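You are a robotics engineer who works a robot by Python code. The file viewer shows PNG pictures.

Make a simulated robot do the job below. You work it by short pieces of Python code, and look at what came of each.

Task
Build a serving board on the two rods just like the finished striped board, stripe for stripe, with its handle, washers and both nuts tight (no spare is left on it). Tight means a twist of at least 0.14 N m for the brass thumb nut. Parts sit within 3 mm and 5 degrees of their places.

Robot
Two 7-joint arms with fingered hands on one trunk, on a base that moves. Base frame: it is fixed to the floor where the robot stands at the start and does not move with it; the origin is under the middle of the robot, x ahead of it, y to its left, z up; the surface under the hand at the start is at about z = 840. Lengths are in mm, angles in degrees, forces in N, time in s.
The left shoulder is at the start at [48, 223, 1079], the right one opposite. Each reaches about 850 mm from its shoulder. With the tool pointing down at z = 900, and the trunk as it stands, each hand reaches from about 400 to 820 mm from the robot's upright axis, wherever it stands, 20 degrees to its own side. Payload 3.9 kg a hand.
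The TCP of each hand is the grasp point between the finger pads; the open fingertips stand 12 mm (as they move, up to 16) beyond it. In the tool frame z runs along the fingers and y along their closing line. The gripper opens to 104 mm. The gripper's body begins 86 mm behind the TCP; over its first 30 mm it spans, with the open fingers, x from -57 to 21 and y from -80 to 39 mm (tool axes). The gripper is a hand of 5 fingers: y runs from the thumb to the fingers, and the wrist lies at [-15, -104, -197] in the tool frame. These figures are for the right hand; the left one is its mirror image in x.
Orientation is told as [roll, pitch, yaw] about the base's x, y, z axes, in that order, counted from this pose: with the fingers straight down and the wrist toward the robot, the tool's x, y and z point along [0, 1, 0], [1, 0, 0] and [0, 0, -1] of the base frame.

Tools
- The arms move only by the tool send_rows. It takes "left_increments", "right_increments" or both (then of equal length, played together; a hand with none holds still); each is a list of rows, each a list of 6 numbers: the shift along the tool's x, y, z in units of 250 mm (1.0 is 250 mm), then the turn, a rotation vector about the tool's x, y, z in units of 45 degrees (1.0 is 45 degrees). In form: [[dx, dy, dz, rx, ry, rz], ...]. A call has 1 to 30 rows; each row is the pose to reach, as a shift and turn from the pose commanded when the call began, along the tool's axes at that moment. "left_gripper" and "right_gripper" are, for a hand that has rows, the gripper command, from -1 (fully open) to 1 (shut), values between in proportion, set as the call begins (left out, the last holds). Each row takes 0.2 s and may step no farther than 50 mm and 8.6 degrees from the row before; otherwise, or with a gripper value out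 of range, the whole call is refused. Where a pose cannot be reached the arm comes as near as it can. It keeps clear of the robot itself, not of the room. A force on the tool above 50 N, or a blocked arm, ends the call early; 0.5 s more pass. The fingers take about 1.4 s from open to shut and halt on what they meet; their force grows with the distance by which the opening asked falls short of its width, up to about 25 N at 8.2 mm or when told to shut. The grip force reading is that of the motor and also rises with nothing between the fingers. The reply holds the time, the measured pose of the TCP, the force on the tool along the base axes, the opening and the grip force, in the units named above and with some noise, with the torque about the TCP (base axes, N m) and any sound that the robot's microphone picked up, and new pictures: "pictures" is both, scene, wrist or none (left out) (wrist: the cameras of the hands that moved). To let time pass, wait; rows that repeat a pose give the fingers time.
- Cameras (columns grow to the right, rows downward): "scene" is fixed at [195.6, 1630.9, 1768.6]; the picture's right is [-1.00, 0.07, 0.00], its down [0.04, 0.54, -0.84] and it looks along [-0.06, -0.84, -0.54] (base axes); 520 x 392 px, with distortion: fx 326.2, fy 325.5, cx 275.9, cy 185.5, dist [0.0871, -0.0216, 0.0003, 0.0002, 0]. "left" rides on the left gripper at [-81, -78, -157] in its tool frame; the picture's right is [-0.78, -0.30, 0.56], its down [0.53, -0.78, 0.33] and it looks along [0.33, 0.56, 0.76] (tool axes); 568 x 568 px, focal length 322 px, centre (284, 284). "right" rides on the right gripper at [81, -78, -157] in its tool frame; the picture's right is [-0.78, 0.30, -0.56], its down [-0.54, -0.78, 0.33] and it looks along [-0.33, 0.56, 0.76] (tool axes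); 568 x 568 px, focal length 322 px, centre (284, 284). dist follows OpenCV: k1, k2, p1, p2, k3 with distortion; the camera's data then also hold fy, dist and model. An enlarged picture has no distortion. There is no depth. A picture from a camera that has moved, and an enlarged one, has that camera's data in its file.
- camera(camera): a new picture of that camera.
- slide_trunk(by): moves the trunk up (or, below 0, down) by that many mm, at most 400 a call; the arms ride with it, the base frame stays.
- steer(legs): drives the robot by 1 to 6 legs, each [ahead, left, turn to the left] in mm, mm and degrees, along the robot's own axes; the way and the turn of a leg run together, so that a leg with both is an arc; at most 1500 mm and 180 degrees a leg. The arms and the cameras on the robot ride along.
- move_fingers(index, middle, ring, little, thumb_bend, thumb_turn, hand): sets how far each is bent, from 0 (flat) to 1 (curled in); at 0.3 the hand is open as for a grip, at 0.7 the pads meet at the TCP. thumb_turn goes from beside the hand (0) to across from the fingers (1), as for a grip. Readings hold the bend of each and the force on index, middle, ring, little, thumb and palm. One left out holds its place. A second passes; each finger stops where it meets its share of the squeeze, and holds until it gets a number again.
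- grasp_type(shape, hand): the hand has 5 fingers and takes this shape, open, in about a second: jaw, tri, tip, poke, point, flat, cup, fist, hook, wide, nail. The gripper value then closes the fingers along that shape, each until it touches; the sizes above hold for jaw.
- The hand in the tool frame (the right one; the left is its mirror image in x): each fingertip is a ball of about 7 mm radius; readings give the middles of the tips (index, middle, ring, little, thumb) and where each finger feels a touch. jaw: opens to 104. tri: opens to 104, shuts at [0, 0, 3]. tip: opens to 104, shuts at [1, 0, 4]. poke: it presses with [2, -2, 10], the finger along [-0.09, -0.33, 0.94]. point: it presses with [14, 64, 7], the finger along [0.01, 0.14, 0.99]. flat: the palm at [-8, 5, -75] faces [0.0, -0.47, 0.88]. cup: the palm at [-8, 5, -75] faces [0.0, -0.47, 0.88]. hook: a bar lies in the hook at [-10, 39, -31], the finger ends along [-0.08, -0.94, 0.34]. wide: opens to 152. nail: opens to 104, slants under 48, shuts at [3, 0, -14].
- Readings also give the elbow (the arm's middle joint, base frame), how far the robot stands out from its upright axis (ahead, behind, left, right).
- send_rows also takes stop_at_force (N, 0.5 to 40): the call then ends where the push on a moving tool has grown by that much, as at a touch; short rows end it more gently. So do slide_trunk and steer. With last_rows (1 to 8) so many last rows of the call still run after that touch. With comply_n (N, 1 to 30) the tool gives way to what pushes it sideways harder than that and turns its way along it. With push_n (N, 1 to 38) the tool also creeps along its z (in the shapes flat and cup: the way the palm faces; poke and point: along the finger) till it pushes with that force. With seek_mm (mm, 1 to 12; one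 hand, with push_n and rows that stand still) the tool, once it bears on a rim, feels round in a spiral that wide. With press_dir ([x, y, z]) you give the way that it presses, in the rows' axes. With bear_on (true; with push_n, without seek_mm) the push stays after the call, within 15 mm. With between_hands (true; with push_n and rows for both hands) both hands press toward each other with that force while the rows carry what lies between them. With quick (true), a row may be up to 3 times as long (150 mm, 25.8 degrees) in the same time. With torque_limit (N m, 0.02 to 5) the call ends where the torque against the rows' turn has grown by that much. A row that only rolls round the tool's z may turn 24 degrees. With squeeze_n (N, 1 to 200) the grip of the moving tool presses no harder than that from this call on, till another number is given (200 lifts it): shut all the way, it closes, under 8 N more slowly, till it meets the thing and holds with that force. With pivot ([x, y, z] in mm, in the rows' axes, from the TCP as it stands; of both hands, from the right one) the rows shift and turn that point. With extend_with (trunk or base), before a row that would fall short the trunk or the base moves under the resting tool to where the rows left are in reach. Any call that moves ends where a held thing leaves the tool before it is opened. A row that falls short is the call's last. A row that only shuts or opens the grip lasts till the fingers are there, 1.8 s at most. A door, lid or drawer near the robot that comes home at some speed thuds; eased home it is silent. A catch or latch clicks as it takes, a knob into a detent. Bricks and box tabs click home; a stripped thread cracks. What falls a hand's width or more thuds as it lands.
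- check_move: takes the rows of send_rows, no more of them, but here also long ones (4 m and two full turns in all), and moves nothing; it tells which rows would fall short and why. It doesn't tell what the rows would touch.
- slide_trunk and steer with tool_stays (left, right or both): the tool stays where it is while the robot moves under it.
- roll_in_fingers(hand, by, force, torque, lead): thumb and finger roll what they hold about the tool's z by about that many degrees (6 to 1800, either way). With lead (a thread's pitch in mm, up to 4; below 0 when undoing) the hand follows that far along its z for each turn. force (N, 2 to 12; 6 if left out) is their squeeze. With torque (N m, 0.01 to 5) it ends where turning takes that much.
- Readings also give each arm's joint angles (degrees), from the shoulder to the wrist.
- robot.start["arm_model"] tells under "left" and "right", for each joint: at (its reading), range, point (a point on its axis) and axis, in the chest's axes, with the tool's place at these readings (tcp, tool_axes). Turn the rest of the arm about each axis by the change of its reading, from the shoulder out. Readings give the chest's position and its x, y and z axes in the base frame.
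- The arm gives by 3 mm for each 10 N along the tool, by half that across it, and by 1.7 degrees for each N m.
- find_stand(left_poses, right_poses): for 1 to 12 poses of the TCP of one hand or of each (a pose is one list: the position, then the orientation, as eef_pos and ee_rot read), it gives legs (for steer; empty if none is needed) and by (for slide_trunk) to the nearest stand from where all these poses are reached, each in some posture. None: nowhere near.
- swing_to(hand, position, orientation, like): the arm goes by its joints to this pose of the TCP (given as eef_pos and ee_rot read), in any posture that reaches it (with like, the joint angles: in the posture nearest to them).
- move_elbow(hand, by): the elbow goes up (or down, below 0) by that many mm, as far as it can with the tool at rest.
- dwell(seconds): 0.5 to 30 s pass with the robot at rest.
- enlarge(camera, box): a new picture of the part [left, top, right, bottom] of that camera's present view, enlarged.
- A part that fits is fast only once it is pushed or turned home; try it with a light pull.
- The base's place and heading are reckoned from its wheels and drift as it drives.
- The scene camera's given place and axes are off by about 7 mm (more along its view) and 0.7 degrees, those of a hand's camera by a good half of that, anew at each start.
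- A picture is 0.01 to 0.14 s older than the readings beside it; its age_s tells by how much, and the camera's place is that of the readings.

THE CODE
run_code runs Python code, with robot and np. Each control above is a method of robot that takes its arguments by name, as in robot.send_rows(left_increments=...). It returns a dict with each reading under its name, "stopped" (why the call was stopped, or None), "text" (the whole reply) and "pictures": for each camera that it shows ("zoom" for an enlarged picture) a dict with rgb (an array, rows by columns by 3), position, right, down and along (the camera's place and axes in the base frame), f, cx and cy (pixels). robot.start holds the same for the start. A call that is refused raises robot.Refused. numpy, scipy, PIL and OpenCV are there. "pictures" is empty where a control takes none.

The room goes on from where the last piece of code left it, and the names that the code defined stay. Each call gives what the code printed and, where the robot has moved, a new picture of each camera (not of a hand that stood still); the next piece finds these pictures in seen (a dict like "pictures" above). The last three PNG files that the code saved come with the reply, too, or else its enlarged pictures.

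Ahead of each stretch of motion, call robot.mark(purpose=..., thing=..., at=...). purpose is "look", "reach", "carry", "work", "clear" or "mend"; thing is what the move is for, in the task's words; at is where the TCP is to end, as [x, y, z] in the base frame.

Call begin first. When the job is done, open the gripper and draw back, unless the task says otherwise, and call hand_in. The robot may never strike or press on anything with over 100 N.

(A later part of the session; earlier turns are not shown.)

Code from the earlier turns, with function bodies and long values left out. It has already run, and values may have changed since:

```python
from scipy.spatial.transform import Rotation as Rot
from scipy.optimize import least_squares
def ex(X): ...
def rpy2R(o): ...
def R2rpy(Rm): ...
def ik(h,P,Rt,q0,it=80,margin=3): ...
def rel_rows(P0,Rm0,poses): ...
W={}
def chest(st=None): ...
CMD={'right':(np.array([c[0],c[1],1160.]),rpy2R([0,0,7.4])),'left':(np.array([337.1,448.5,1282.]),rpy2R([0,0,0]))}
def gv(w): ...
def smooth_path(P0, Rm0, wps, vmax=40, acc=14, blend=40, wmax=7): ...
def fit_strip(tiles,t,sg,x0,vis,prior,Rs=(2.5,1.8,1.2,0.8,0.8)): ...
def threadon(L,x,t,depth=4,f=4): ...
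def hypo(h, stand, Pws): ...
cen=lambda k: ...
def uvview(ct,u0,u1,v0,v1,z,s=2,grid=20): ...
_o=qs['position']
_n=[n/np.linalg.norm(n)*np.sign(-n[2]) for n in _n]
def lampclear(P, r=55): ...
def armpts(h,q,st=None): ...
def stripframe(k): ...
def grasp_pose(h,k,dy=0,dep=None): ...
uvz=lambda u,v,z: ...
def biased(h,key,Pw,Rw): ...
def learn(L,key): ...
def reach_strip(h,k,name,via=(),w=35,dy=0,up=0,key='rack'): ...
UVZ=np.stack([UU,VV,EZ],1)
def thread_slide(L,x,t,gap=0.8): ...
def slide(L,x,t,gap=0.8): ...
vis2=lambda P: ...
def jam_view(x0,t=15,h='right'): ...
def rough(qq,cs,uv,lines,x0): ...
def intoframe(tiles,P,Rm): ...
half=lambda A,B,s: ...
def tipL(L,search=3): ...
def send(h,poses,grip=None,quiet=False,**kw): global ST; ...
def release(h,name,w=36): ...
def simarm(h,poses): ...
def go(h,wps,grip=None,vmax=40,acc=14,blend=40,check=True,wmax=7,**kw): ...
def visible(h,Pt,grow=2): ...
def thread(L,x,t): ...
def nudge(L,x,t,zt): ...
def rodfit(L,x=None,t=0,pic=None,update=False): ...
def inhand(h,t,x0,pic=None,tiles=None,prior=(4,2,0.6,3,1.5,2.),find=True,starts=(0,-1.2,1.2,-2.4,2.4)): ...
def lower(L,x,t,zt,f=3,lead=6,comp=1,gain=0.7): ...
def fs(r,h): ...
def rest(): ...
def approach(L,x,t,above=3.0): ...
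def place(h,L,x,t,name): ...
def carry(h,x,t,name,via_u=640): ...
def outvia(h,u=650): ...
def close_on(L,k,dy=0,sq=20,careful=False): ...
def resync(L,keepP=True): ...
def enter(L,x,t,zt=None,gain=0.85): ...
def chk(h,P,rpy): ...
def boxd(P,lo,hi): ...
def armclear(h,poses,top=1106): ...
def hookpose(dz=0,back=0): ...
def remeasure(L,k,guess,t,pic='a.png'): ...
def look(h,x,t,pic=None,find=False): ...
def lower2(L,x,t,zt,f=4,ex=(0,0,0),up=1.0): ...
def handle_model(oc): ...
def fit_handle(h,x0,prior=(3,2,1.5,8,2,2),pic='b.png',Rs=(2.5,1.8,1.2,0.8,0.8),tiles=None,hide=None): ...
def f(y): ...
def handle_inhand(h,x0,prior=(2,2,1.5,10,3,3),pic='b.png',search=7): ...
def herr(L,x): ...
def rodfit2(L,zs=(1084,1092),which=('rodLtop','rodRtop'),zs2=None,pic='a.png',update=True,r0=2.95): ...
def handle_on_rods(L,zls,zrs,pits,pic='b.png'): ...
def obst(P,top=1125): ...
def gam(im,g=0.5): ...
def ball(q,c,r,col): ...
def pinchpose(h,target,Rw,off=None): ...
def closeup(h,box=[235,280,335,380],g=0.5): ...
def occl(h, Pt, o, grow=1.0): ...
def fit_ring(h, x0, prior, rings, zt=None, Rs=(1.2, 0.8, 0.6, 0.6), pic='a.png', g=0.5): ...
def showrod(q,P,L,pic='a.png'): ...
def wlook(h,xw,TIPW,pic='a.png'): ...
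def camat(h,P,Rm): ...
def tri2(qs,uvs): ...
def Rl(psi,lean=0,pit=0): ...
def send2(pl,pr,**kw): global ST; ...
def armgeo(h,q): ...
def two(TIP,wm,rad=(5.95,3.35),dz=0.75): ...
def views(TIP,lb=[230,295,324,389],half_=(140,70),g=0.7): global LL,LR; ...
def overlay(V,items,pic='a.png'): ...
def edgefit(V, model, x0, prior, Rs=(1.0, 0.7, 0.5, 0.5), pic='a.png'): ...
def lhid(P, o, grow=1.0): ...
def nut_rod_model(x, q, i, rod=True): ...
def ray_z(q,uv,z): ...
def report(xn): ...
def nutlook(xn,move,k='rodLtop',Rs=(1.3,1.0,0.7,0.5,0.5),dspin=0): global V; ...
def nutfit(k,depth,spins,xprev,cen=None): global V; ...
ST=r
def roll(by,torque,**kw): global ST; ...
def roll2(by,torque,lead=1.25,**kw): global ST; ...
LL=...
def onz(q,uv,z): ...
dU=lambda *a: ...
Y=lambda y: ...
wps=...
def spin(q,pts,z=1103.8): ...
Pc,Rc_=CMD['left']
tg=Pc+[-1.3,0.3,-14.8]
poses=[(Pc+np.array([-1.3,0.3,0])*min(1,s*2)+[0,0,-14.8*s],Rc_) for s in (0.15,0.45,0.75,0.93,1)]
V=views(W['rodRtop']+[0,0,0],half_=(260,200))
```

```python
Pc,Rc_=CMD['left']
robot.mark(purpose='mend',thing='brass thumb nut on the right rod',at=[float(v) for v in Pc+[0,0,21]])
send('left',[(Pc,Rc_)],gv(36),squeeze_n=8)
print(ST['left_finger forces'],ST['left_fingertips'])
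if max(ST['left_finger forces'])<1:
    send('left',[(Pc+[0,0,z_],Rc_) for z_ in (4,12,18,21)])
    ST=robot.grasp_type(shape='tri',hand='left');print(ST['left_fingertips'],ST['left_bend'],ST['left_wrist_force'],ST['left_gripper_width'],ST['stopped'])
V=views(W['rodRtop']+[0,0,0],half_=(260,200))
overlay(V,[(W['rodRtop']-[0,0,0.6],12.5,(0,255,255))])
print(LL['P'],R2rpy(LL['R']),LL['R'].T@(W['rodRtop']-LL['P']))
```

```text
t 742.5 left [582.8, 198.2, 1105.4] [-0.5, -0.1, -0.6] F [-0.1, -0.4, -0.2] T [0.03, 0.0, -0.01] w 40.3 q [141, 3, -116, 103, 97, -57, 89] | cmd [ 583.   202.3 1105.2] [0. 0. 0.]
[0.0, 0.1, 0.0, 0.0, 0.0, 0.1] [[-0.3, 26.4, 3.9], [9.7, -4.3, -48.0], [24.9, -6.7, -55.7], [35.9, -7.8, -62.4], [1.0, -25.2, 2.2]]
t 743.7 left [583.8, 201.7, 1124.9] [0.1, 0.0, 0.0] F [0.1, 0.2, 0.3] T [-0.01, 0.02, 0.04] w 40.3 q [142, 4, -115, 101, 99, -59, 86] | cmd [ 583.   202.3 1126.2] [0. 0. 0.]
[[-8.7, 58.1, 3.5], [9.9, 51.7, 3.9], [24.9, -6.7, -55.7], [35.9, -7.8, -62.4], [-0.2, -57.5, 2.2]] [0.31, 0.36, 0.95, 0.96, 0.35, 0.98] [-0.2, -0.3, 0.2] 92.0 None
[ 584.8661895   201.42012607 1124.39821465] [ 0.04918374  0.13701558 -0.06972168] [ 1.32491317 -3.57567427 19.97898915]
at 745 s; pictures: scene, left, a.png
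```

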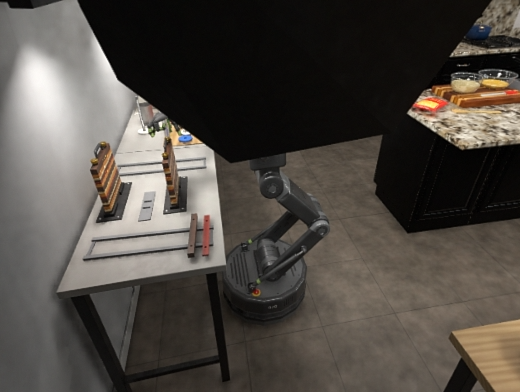

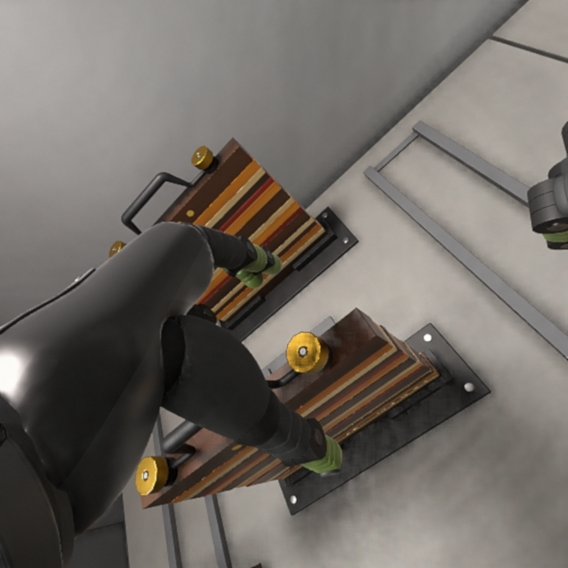

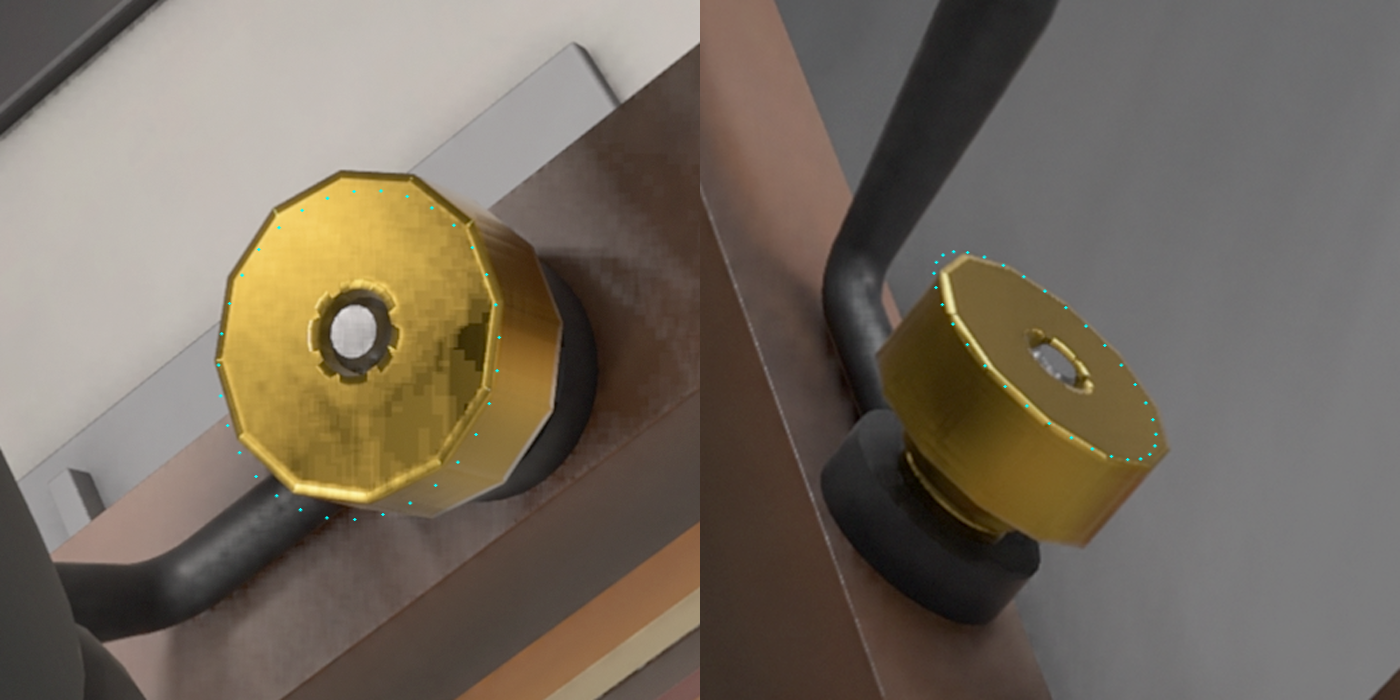

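```python
print(spin(V[0],[(413,176),(341,171),(474,222),(498,305),(487,391),(442,463),(372,498),(296,491),(242,438),(217,360),(229,278),(276,211)]))
Pc,Rc_=CMD['left'];tg=Pc+[-0.3,0.4,-20.6]
robot.mark(purpose='reach',thing='brass thumb nut on the right rod',at=[float(v) for v in tg])
poses=[(Pc+np.array([-0.3,0.4,-20.6])*s,Rc_) for s in (0.12,0.38,0.68,0.9,1)]
send('left',poses,gv(38),stop_at_force=4)
print(ST['left_finger forces'],ST.get('left_touch'),ST['left_fingertips'])
V=views(W['rodRtop']+[0,0,0],half_=(260,200))
overlay(V,[(W['rodRtop']-[0,0,0.6],12.5,(0,255,255))])
print(LL['P'],R2rpy(LL['R']),LL['R'].T@(W['rodRtop']+[1.4,-0.5,-0.6]-LL['P']))
```

```text
(array([ 582.63,  202.16, 1103.8 ]), 12.9, np.float64(12.69))
t 746.6 left [582.8, 203.1, 1103.0] [0.1, 0.0, 0.0] F [0.1, 0.8, -1.3] T [-0.02, 0.0, 0.02] w 40.2 q [141, 3, -116, 103, 96, -58, 89] | cmd [ 582.7  202.7 1105.6] [0. 0. 0.]
[0.0, 0.2, 0.0, 0.0, 0.0, 0.0] None [[-8.1, 26.1, 4.1], [9.3, 25.7, 4.3], [25.1, -7.4, -55.3], [36.0, -9.5, -62.3], [-0.6, -28.1, 3.1]]
[ 583.61534596  202.67332912 1103.81030625] [-0.01571119  0.0537013  -0.07967581] [-0.40808646 -0.97040967 -0.0176504 ]
at 747 s; pictures: scene, left, a.png
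```

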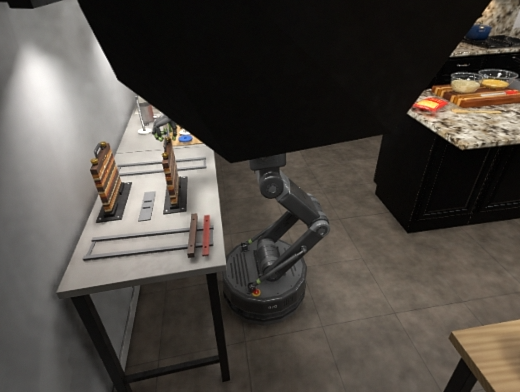

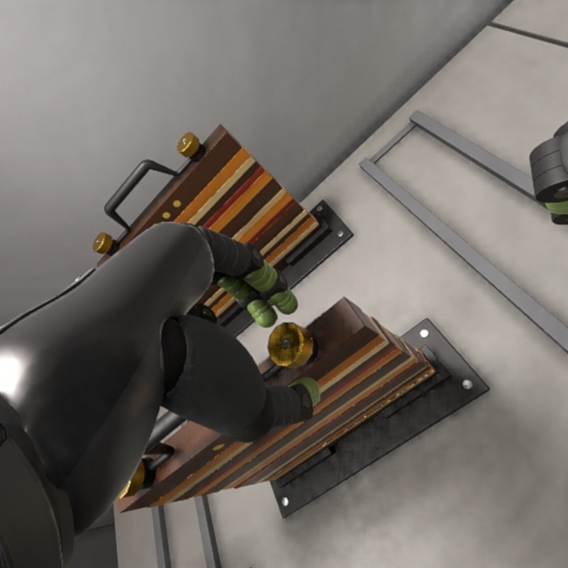

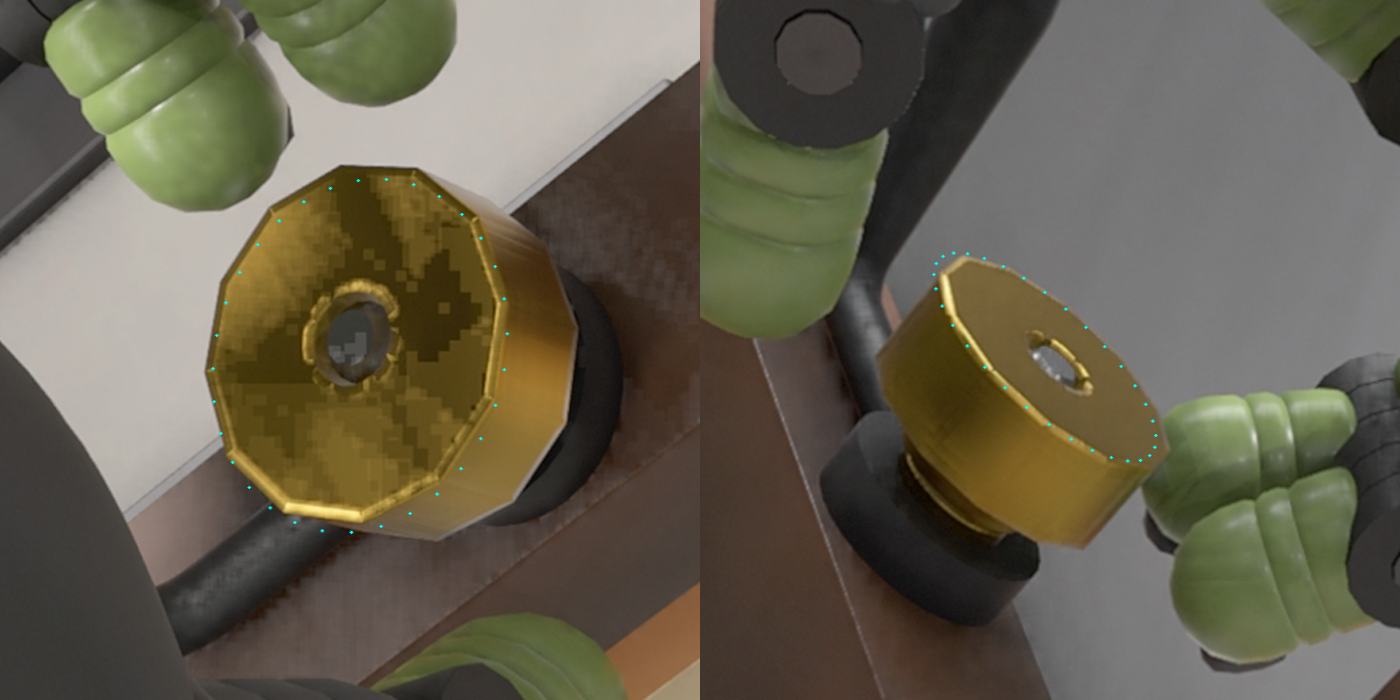

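```python
robot.mark(purpose='work',thing='brass thumb nut on the right rod',at=[float(v) for v in CMD['left'][0]])
send('left',[CMD['left']],1,squeeze_n=15)
print(ST['left_finger forces'],ST.get('left_touch'),ST['left_fingertips'])
def tq(n=12):
    a=[]
    for _ in range(n):
        r_=robot.camera(camera='left');a.append(list(r_['left_wrist_force'])+list(r_['left_torque']))
    return np.mean(a,0).round(3),np.std(a,0).round(3),r_['time']
try:print(tq())
except Exception as e:print(e)
V=views(W['rodRtop']+[0,0,0],half_=(260,200))
overlay(V,[(W['rodRtop']-[0,0,0.6],12.5,(0,255,255))])
print(LL['P'],R2rpy(LL['R']),LL['R'].T@(W['rodRtop']+[1.4,-0.5,-0.6]-LL['P']))
```

```text
t 748.4 left [583.0, 203.3, 1102.8] [0.0, 0.0, 0.0] F [0.9, 0.6, 0.8] T [0.02, -0.01, 0.03] w 17.9 q [141, 3, -116, 103, 96, -58, 89] | cmd [ 582.7  202.7 1105.6] [0. 0. 0.]
[7.2, 7.0, 0.0, 0.0, 12.7, 0.0] [[-6.5, 12.3, 3.8], [5.9, 10.9, 2.8], None, None, [-0.3, -12.3, 2.8]] [[-9.3, 15.3, 3.6], [8.8, 14.7, 4.1], [24.8, -6.6, -59.7], [36.6, -6.2, -67.5], [0.2, -17.5, 3.5]]
'left_wrist_force'
[ 583.72048663  202.77128507 1103.66788233] [-0.02395898  0.02684627 -0.07989003] [-0.5062548  -1.07547042 -0.16038017]
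at 748 s; pictures: scene, left, a.png
```

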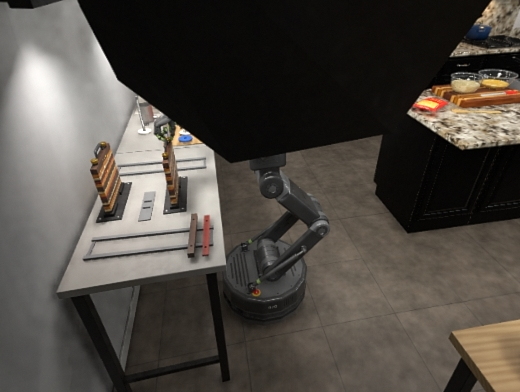

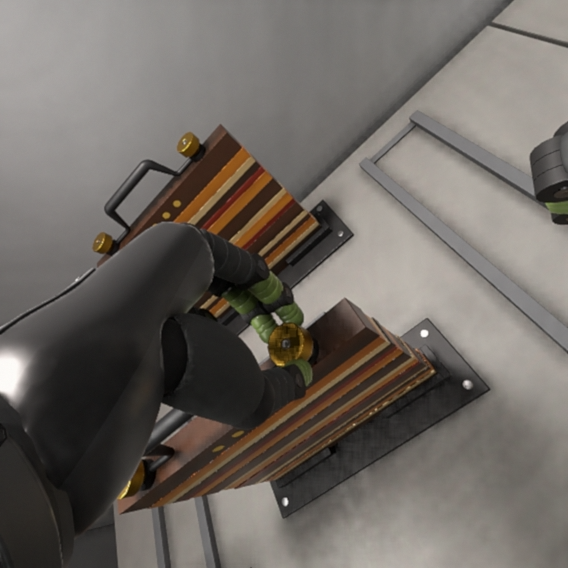

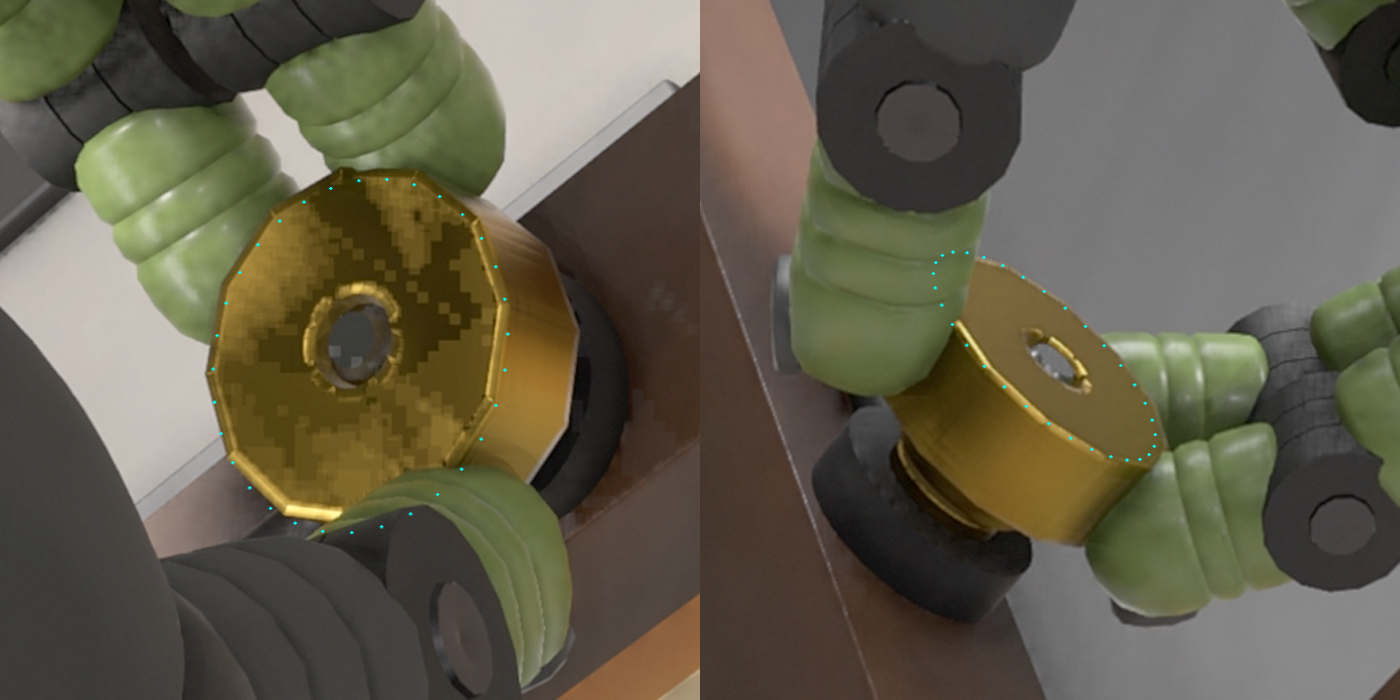

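```python
def twist(degs,lim,piv=(-0.3,-1.0,0),**kw):
    Pc,Rc_=CMD['left'];C=Pc+Rc_@np.array(piv,float);poses=[]
    for a in degs:
        Rz=Rot.from_euler('z',-a,degrees=True).as_matrix();poses.append((C+Rz@(Pc-C)-[0,0,1.25*a/360],Rz@Rc_))
    r_=send('left',poses,torque_limit=lim,**kw)
    print(r_['stopped']);print(r_['left_finger forces'],r_.get('left_touch'),r_['left_fingertips'][:2],r_['left_fingertips'][4]);return r_
r=twist(np.arange(1,17)*2.0,0.2)
V=views(W['rodRtop']+[0,0,0],half_=(260,200))
overlay(V,[(W['rodRtop']-[0,0,0.6],12.5,(0,255,255))])
print(LL['P'],R2rpy(LL['R']),LL['R'].T@(W['rodRtop']+[1.4,-0.5,-0.6]-LL['P']))
```

```text
t 752.8 left [582.3, 202.2, 1104.9] [-0.2, 0.1, -19.2] F [-0.7, -0.8, 0.4] T [-0.01, 0.01, 0.19] w 17.7 q [137, 10, -114, 105, 94, -50, 70] | cmd [ 582.6  202.5 1104.4] [ -0.2   0.1 -19.3]
   STOP stopped in row 11 (left hand): the torque grew by the amount asked; the commanded pose is now the measured one
stopped in row 11 (left hand): the torque grew by the amount asked; the commanded pose is now the measured one
[5.9, 10.1, 0.0, 0.0, 16.4, 0.0] [[-6.7, 11.4, 4.0], [8.5, 10.2, 3.8], None, None, [0.6, -11.8, 3.0]] [[-8.6, 15.8, 4.6], [9.8, 14.1, 4.0]] [-0.9, -16.5, 3.4]
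[ 583.34777856  200.64579071 1103.84811183] [ -0.17723923   0.09523366 -19.26947613] [ 1.29793576 -1.198837    0.01711146]
at 753 s; pictures: scene, left, a.png
```

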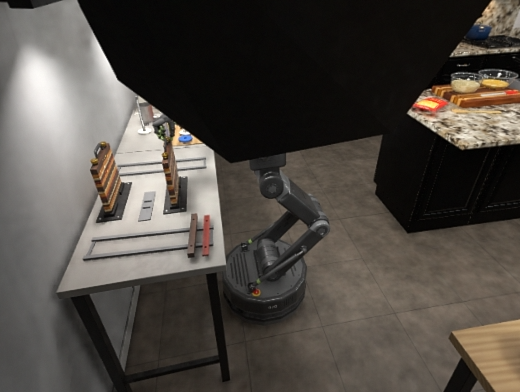

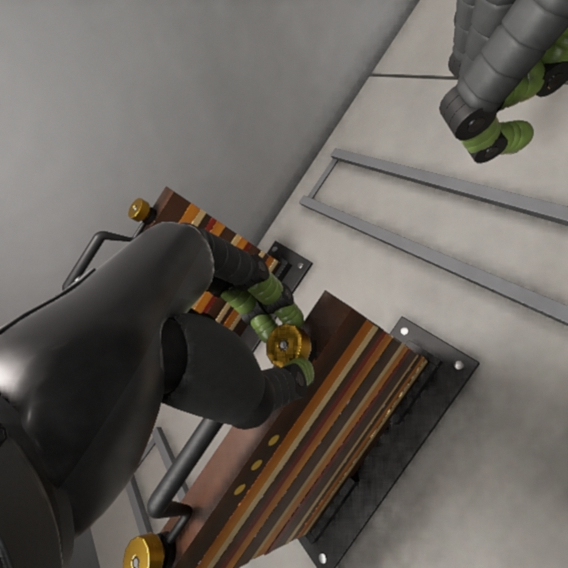

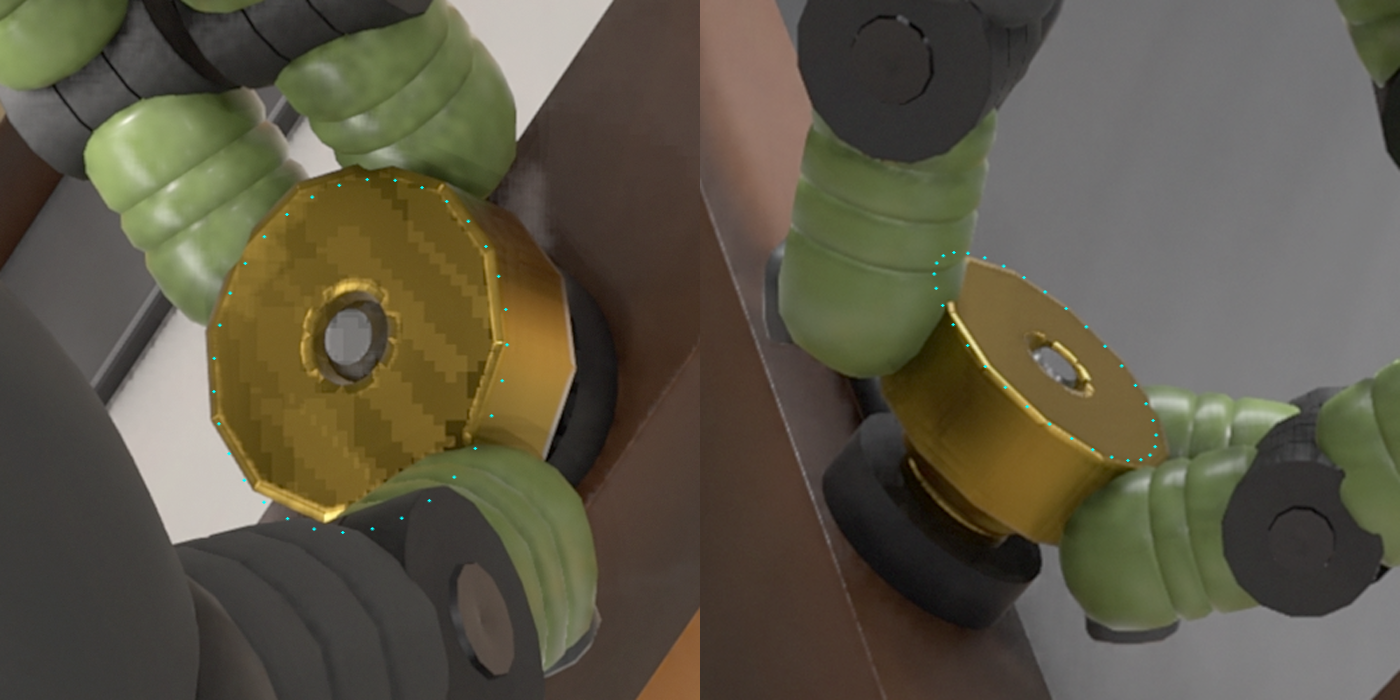

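```python
def spin2(q,pts,z=1103.8):
    Q=np.array([onz(q,p_,z) for p_ in pts])[:,:2]
    s=least_squares(lambda x:np.linalg.norm(Q-x[:2],axis=1)-12.68,Q.mean(0));c=s.x
    a=np.arctan2(Q[:,1]-c[1],Q[:,0]-c[0]);m=np.exp(12j*a).mean();return c.round(2),round(float(np.degrees(np.angle(m))/12),1),round(abs(m),2)
print(spin2(V[0],[(444,185),(378,167),(301,181),(209,331),(216,417),(258,486),(328,517),(467,437),(499,344),(491,252)]))
for _ in range(3):
    r=robot.dwell(seconds=0.5);print(r['time'],r['left_torque'],r['left_mean force'],r['left_ee_rot'],r['left_finger forces'])
ST=r
```

```text
(array([582.53, 202.39]), 10.2, np.float64(0.98))
753.4 [-0.01, -0.03, 0.21] [-0.09, -0.94, -0.09] [-0.2, 0.0, -19.2] [5.9, 10.0, 0.0, 0.0, 16.3, 0.0]
753.9 [0.01, -0.04, 0.2] [-0.21, -0.72, -0.32] [-0.2, 0.0, -19.2] [5.9, 10.1, 0.0, 0.0, 16.4, 0.0]
754.4 [-0.01, -0.02, 0.18] [0.09, -0.94, 0.26] [-0.2, 0.0, -19.2] [5.8, 10.0, 0.0, 0.0, 16.4, 0.1]
at 754 s; pictures: scene
```

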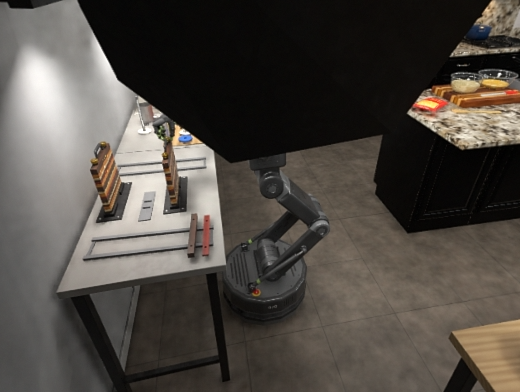

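```python
Pc,Rc_=CMD['left']
TL=W['rodLtop']+[1.4,-0.3,0];TL[2]=1105.2
yawL=8
wps=[(Pc+[0,0,44],Y(-14)),(np.r_[TL[:2],1149],Y(yawL)),(np.r_[TL[:2],1122],Y(yawL))]
poses=smooth_path(Pc,Rc_,wps,35,12,22,7);print(len(poses))
print(robot.check_move(left_increments=rel_rows(Pc,Rc_,poses))['text'])
print(armclear('left',poses,1125).round(0))
print(np.array([np.r_[p_@UVZ,R2rpy(r_)[2]] for p_,r_ in poses]).round(1))
print(ST['left_elbow'],ST['left_joint angles'])
```

```text
10
every row is in reach
left fingertips at the last pose, as now bent (base frame): [[577.0, 355.0, 1118.0], [575.0, 373.0, 1118.0], [553.0, 385.0, 1187.0], [550.0, 397.0, 1193.0], [545.0, 358.0, 1119.0]]
[[   0.  126.  197.  197.  171.  439.  458. 1401.  137.   10. -114.  105.   95.  -50.   70.]
 [   0.  128.  214.  214.  185.  432.  457. 1407.  139.   10. -113.  103.   98.  -53.   69.]
 [   0.  124.  233.  233.  199.  423.  462. 1415.  141.   11. -112.  103.  100.  -56.   70.]
 [   0.  106.  236.  236.  199.  413.  482. 1420.  143.   15. -114.  106.  100.  -57.   73.]
 [   0.   87.  237.  237.  198.  402.  503. 1423.  145.   18. -116.  110.   99.  -58.   76.]
 [   0.   68.  238.  238.  196.  391.  523. 1423.  147.   22. -118.  113.   99.  -60.   79.]
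 [   0.   50.  239.  239.  194.  379.  543. 1422.  149.   26. -120.  115.   98.  -61.   80.]
 [   0.   38.  235.  235.  187.  372.  556. 1420.  150.   28. -123.  117.   97.  -62.   83.]
 [   0.   37.  221.  221.  173.  377.  556. 1417.  149.   28. -124.  119.   94.  -61.   85.]
 [   0.   37.  215.  215.  167.  379.  556. 1416.  148.   28. -124.  120.   93.  -60.   86.]]
[[ 604.9  120.5 1110.9  -18.5]
 [ 604.9  120.6 1128.3  -16.4]
 [ 604.9  130.8 1146.3  -12.9]
 [ 604.9  160.3 1148.6   -8.5]
 [ 604.9  192.  1148.7   -4.2]
 [ 604.9  223.7 1148.8    0.2]
 [ 604.9  255.3 1148.9    4.5]
 [ 604.9  278.5 1143.9    8. ]
 [ 604.9  280.5 1128.5    8. ]
 [ 604.9  280.5 1122.     8. ]]
[372.5, 519.3, 1395.8] [136.8, 10.0, -114.2, 105.0, 94.5, -49.8, 69.8]
at 754 s; pictures: scene
```

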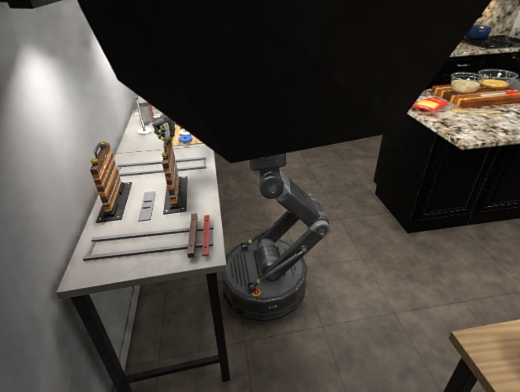

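```python
ch_,ca_=chest()
qa=np.array([148,28,-124,120,93,-60,86.]);qb=np.array([100,35,-85,120,60,-95,90.])
for s in np.linspace(0,1.1,8):
    qq,e=ik('left',ca_.T@(poses[-1][0]-ch_),ca_.T@poses[-1][1],qa+(qb-qa)*s,margin=5);A_=armpts('left',qq)
    print(qq.round(),round(e,1),A_[1].round(),round(lampclear(A_[0])))
print(_o,_n)
```

```text
[ 148.   28. -124.  120.   93.  -60.   86.] 0.0 [ 299.  603. 1415.] 37
[ 142.   31. -117.  120.   90.  -67.   86.] 0.0 [ 315.  620. 1392.] 20
[ 136.   33. -110.  120.   87.  -73.   86.] 0.0 [ 329.  633. 1367.] 7
[ 129.   35. -103.  120.   84.  -79.   85.] 0.0 [ 344.  642. 1342.] -2
[123.  36. -95. 120.  81. -85.  85.] 0.0 [ 357.  648. 1316.] -8
[116.  36. -88. 120.  78. -90.  84.] 0.1 [ 370.  651. 1289.] -11
[110.  35. -80. 120.  75. -96.  82.] 0.1 [ 382.  650. 1263.] -9
[ 103.   34.  -73.  120.   72. -101.   81.] 0.1 [ 393.  646. 1236.] 14
[ 187.18653349 1626.61147746 1764.00530425] [array([-0.12978476,  0.46958902, -0.8732938 ]), array([ 0.62175998,  0.41688039, -0.66304243])]
at 754 s; pictures: none, as the robot has not moved
```

```python
robot.mark(purpose='clear',thing='brass thumb nut on the right rod',at=[float(v) for v in Pc])
send('left',[(Pc,Rc_)],gv(38))
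print(ST['left_finger forces'],ST['left_fingertips'])
if max(ST['left_finger forces'])<1:
    robot.mark(purpose='reach',thing='brass thumb nut on the left rod',at=[float(v) for v in poses[-1][0]])
    send('left',poses)
print(ST['left_elbow'])
V=views(W['rodLtop']+[0,0,0],half_=(260,140))
overlay(V,[(W['rodLtop']-[0,0,0.6],12.5,(0,255,255))])
print(LL['P'],R2rpy(LL['R']),LL['R'].T@(W['rodLtop']-LL['P']))
```

```text
t 756.1 left [582.4, 202.4, 1105.0] [-0.2, 0.2, -19.5] F [0.0, -0.5, 0.2] T [-0.02, -0.01, -0.01] w 38.3 q [137, 10, -114, 105, 95, -50, 69] | cmd [ 582.6  202.5 1104.4] [ -0.2   0.1 -19.3]
[0.0, 0.0, 0.0, 0.0, 0.0, 0.0] [[-9.7, 26.7, 3.6], [7.5, 26.1, 4.1], [25.5, -7.3, -56.4], [37.0, -7.1, -62.1], [-0.1, -27.4, 2.1]]
t 758.5 left [559.8, 361.2, 1124.6] [0.0, -0.2, 7.7] F [0.2, -0.3, 0.3] T [-0.02, 0.02, 0.03] w 38.3 q [145, 29, -121, 119, 92, -63, 86] | cmd [ 560.7  361.  1122. ] [0. 0. 8.]
[306.9, 617.2, 1405.2]
[ 561.81706884  360.87103918 1123.13841058] [ 0.01435379 -0.12139521  7.70111604] [ 0.72088228 -2.52939059 18.84952232]
at 759 s; pictures: scene, left, a.png
```

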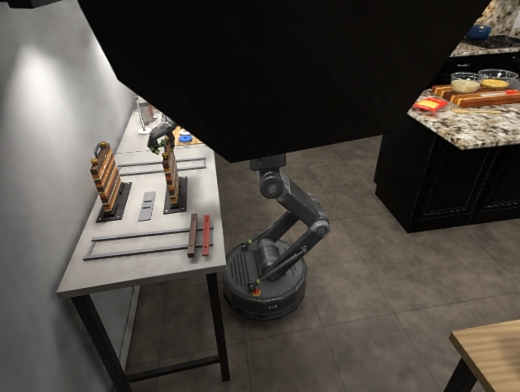

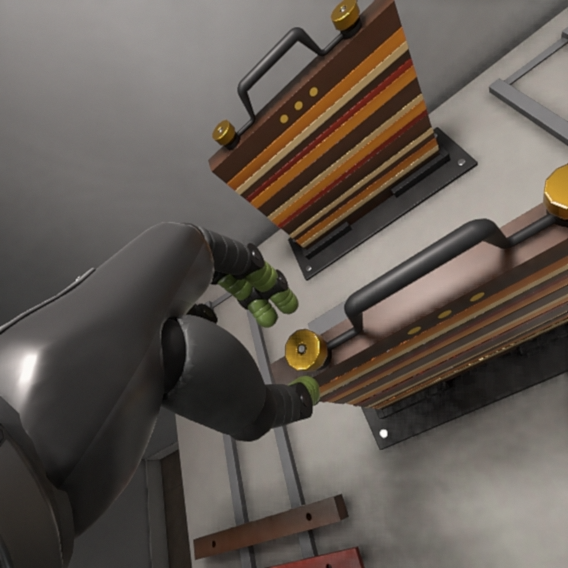

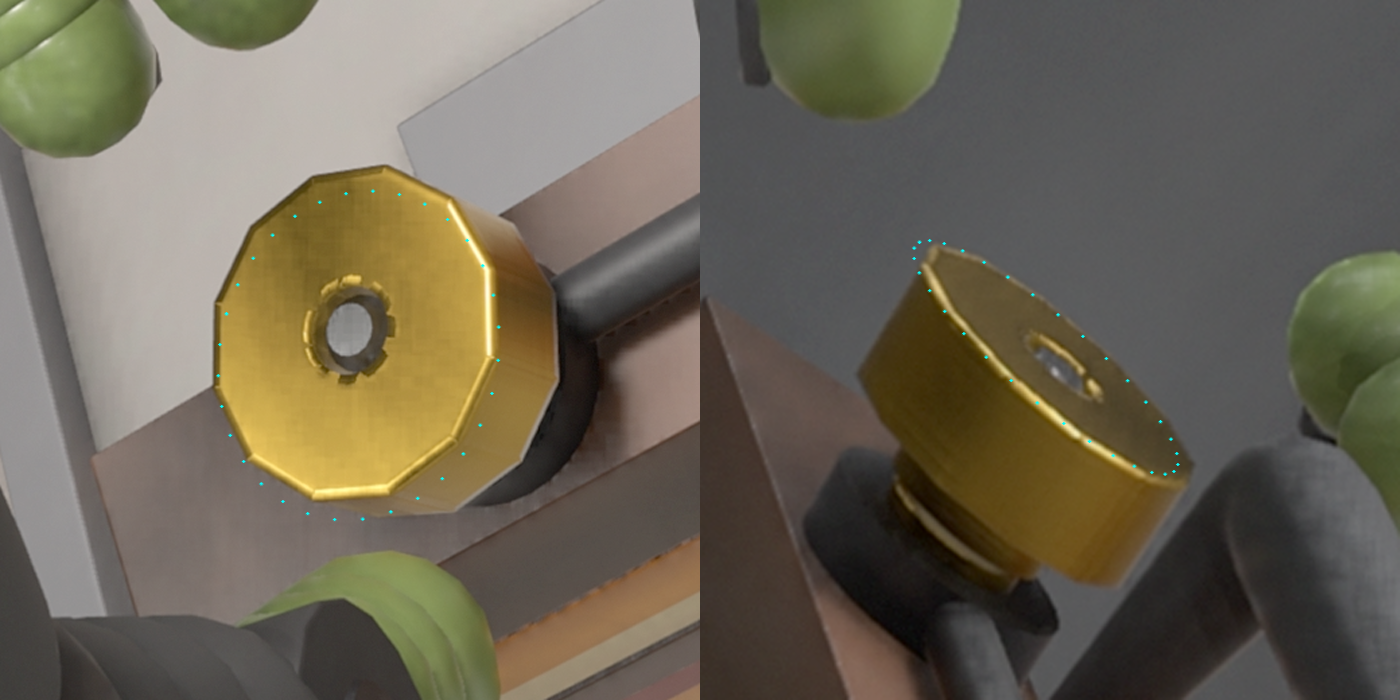

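```python
cL,spL,_=spin2(V[0],[(385,166),(313,177),(250,228),(216,303),(216,387),(251,457),(314,497),(388,493),(456,440),(492,357),(488,268),(452,202)]);print(cL,spL)
nt=LL['R'].T@(np.r_[cL,1103.8]-LL['P']);print('nut in tool',nt)
Pc,Rc_=CMD['left'];dv=LL['R']@(nt-[-0.2,-1.0,0.3]);print(dv)
tg=Pc+dv
robot.mark(purpose='reach',thing='brass thumb nut on the left rod',at=[float(v) for v in tg])
send('left',[(Pc+dv*s,Rc_) for s in (0.12,0.38,0.68,0.9,1)],stop_at_force=4)
if ST['stopped'] is None:
    robot.mark(purpose='work',thing='brass thumb nut on the left rod',at=[float(v) for v in tg])
    send('left',[CMD['left']],1,squeeze_n=15)
    print(ST['left_finger forces'],ST.get('left_touch'),ST['left_fingertips'])
V=views(W['rodLtop']+[0,0,0],half_=(260,140))
overlay(V,[(W['rodLtop']-[0,0,0.6],12.5,(0,255,255))])
print(LL['P'],R2rpy(LL['R']),LL['R'].T@(np.r_[cL,1103.8]-LL['P']))
```

```text
[561.07 361.18] 0.7
nut in tool [ 0.40144119 -0.73989986 19.3369875 ]
[  0.2164885    0.64100245 -19.03624242]
t 760.0 left [560.6, 361.9, 1102.9] [0.0, -0.2, 7.7] F [0.1, -0.9, 0.4] T [0.02, 0.0, 0.01] w 38.3 q [144, 29, -122, 121, 88, -62, 89] | cmd [ 560.9  361.6 1103. ] [0. 0. 8.]
t 761.4 left [560.6, 362.0, 1102.8] [0.0, -0.2, 7.7] F [0.7, 0.0, -0.7] T [-0.05, -0.03, -0.04] w 18.4 q [144, 29, -122, 121, 88, -62, 89] | cmd [ 560.9  361.6 1103. ] [0. 0. 8.]
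[4.6, 3.5, 0.0, 0.0, 8.4, 0.1] [[-6.0, 12.1, 4.5], [6.2, 11.0, 3.0], None, None, [-0.5, -11.1, 2.8]] [[-9.3, 16.6, 3.5], [9.6, 14.9, 2.8], [24.5, -7.4, -57.7], [35.9, -7.2, -63.7], [-0.2, -16.8, 3.2]]
[ 561.87232879  360.38618716 1103.20194167] [ 0.03954331 -0.1470753   7.68687321] [ 0.89441211 -0.68740178 -0.59920768]
at 761 s; pictures: scene, left, a.png
```

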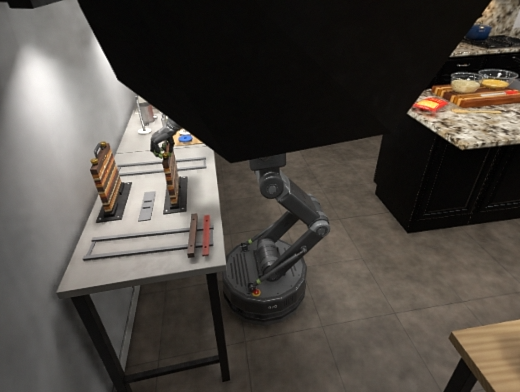

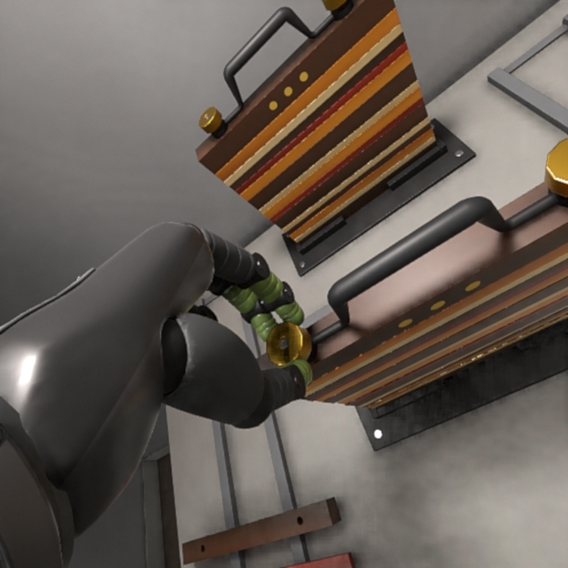

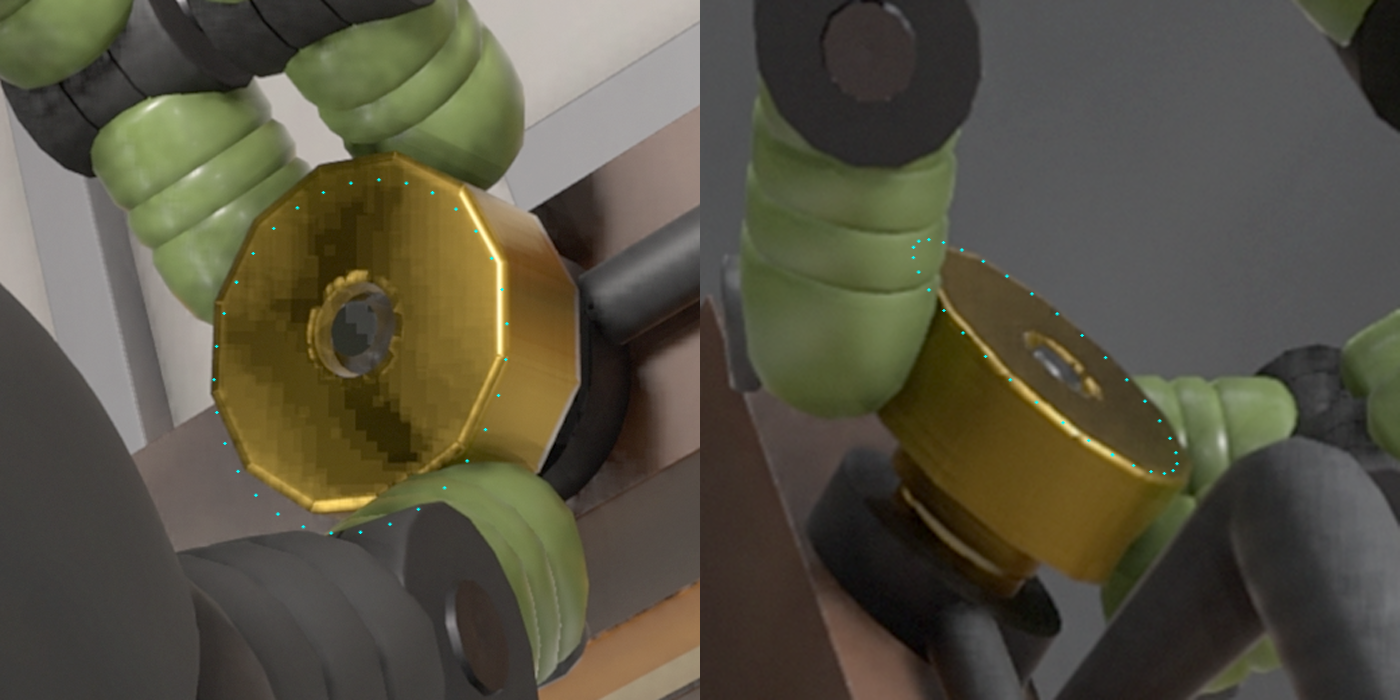

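```python
r=twist(np.arange(1,17)*2.0,0.21)
for _ in range(2):
    r=robot.dwell(seconds=0.5);print(r['time'],r['left_torque'],r['left_mean force'],r['left_ee_rot'],r['left_finger forces'])
ST=r
V=views(W['rodLtop']+[0,0,0],half_=(260,140))
overlay(V,[(W['rodLtop']-[0,0,0.6],12.5,(0,255,255))])
print(LL['P'],R2rpy(LL['R']),LL['R'].T@(np.r_[cL,1103.8]-LL['P']))
```

```text
t 766.0 left [560.8, 360.2, 1102.2] [0.0, -0.1, -14.3] F [-0.2, -1.6, -0.4] T [-0.01, 0.0, 0.24] w 15.9 q [140, 37, -120, 121, 90, -53, 63] | cmd [ 560.8  359.9 1102.4] [  0.   -0.  -14.3]
   STOP stopped in row 13 (left hand): the torque grew by the amount asked; the commanded pose is now the measured one
stopped in row 13 (left hand): the torque grew by the amount asked; the commanded pose is now the measured one
[5.7, 9.7, 0.0, 0.0, 15.6, 0.0] [[-7.0, 10.5, 4.4], [8.1, 10.5, 3.7], None, None, [1.3, -11.9, 2.7]] [[-9.7, 15.2, 4.0], [9.1, 15.0, 3.7]] [-0.8, -16.8, 3.5]
766.5 [0.02, -0.01, 0.2] [0.07, -2.05, -0.23] [0.0, -0.1, -14.3] [5.7, 9.7, 0.1, 0.0, 15.7, 0.0]
767.0 [0.0, 0.0, 0.23] [0.21, -2.25, 0.15] [0.1, -0.1, -14.3] [5.8, 9.6, 0.0, 0.1, 15.7, 0.0]
[ 561.26395484  358.15526816 1102.81814611] [  0.06695793  -0.00732055 -14.25427633] [ 2.88499696 -0.93262451 -0.97860221]
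at 767 s; pictures: scene, left, a.png
```

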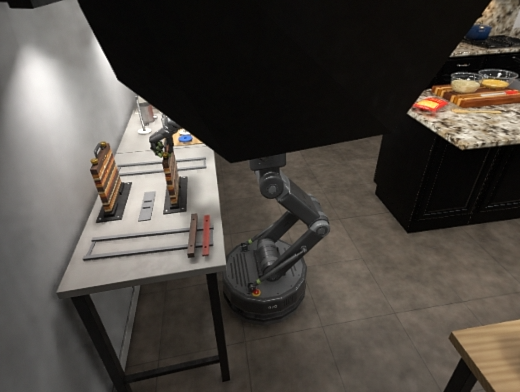

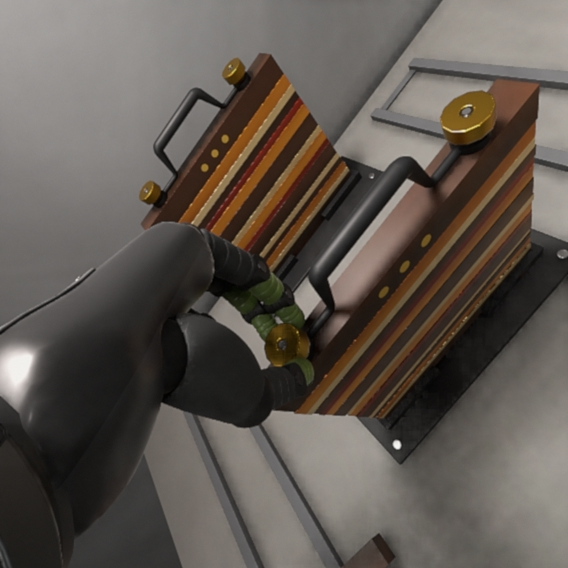

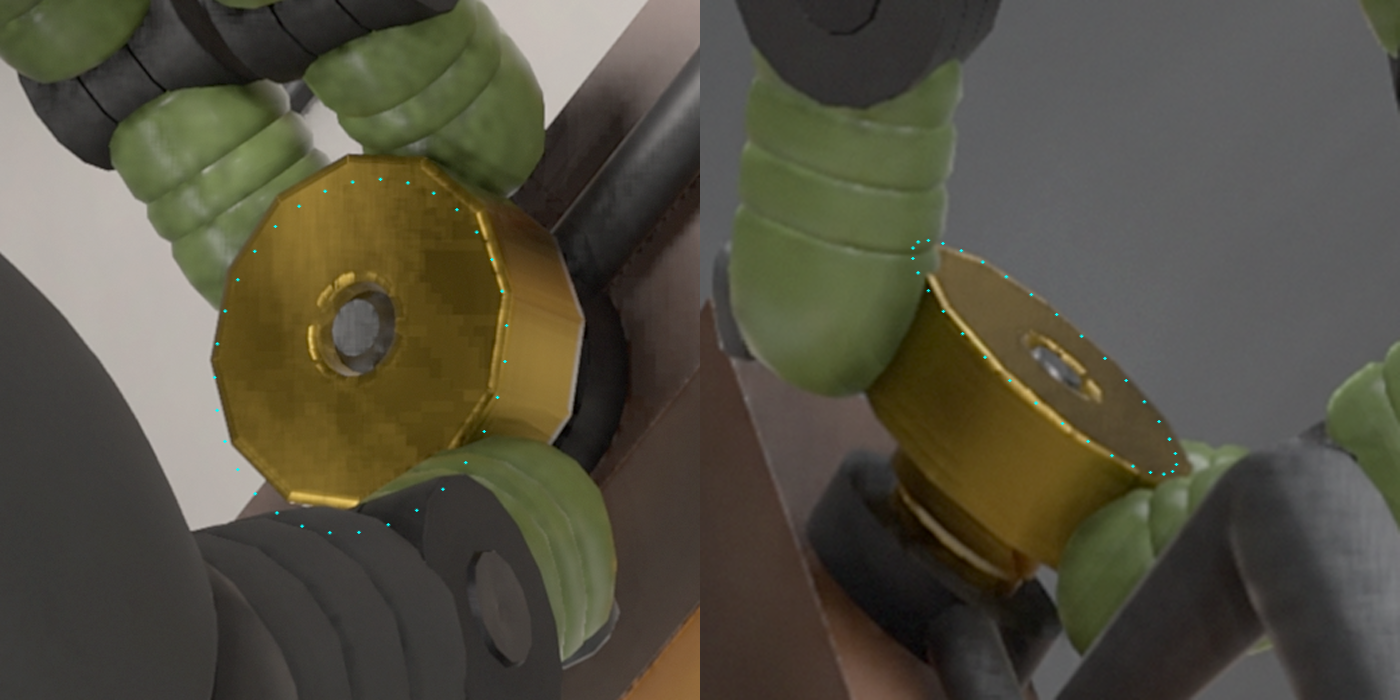

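```python
print(spin2(V[0],[(425,158),(348,155),(279,198),(229,272),(212,359),(231,443),(289,502),(494,389),(503,293),(482,210)]))
Pc,Rc_=CMD['left']
for end,rpy_ in ((uvz(500,250,1175),[0,-10,-10]),(uvz(490,230,1165),[0,-15,-5]),(uvz(480,240,1150),[0,-20,0])):
    wps=[(Pc+[0,0,48],Rc_),(end,rpy2R(rpy_))]
    ps=smooth_path(Pc,Rc_,wps,35,12,24,7);print(len(ps))
    print(robot.check_move(left_increments=rel_rows(Pc,Rc_,ps))['text'][:200])
    a_=armclear('left',ps,1125).round(0);print(a_[:,1].min(),a_[-1])
```

```text
(array([560.69, 360.28]), -1.9, np.float64(0.99))
8
every row is in reach
left fingertips at the last pose, as now bent (base frame): [[475.0, 306.0, 1174.0], [478.0, 324.0, 1174.0], [449.0, 347.0, 1239.0], [450.0, 358.0, 1244.0], [445.0, 320.0, 1169.0
-10.0 [   9.   -3.  314.  314.  288.  357.  600. 1401.  148.   37. -101.  134.   94.  -68.   83.]
8
every row is in reach
left fingertips at the last pose, as now bent (base frame): [[468.0, 286.0, 1165.0], [470.0, 304.0, 1165.0], [434.0, 325.0, 1228.0], [434.0, 336.0, 1232.0], [438.0, 297.0, 1158.0
-10.0 [  21.   31.  317.  319.  289.  415.  558. 1382.  136.   29.  -87.  134.   87.  -85.   96.]
8
left hand would fall short: row 7, 8 (row 7: joint 4 at its end (1 is at the shoulder); short by 10.0 mm and 2.0 degrees; the last pose is in reach with the trunk moved by -50.0 mm; with extend_with t
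-10.0 [  42.   63.  290.  321.  289.  464.  518. 1345.  124.   21.  -77.  134.   82. -105.  104.]
at 767 s; pictures: scene
```

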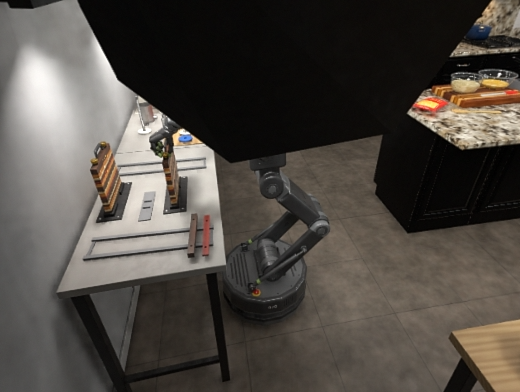

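```python
Pc,Rc_=CMD['left'];endL=uvz(505,205,1185)
psl=[(Pc,Rc_)]+smooth_path(Pc,Rc_,[(Pc+[0,0,52],Rc_),(endL,rpy2R([0,-8,-3]))],35,12,26,7)
a_=armclear('left',psl,1125).round(0);print(a_[:,:2].T,a_[-1])
Pr,Rr=CMD['right'];endR=uvz(515,-75,1110)
psr=[(Pr,Rr)]+smooth_path(Pr,Rr,[(endR,Rr)],12,5,20,7);print(len(psl),len(psr))
print(np.array([p_@UVZ for p_,_ in psl]).round())
robot.mark(purpose='clear',thing='finished serving board',at=[float(v) for v in endL])
r=send2(psl,psr,left_gripper=-1.0,right_gripper=-1.0)
print(r['left_finger forces'],r['left_gripper_width'],r['right_gripper_width'],[l for l in r['text'].split('\n') if 'sound' in l or 'heard' in l])
```

```text
[[  0.   0.   0.   0.   0.   0.   0.   0.   0.]
 [-10. -10. -10.  -6.   8.  27.  49.  63.  69.]] [   0.   69.  321.  321.  286.  332.  530. 1455.  158.   23. -108.  128.   99.  -63.   92.]
9 9
[[ 605.  279. 1102.]
 [ 605.  279. 1109.]
 [ 605.  279. 1128.]
 [ 598.  274. 1152.]
 [ 575.  257. 1164.]
 [ 549.  238. 1172.]
 [ 525.  220. 1179.]
 [ 510.  209. 1183.]
 [ 505.  205. 1185.]]
left [470.4, 274.3, 1185.3] [0.2, -8.1, -3.1] F [-0.5, -0.3, -0.7] q [152, 25, -102, 128, 96, -70, 93] elbow [ 358.  544. 1435.]
right [517.9, -6.3, 1108.9] [-0.5, -20.1, 69.9] F [-0.9, 0.5, -0.2] q [77, 98, -59, 125, 135, -55, -41] elbow [ 179. -349. 1191.]
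[0.0, 0.0, 0.0, 0.1, 0.1, 0.0] 97.6 95.6 []
at 775 s; pictures: scene, right, left
```

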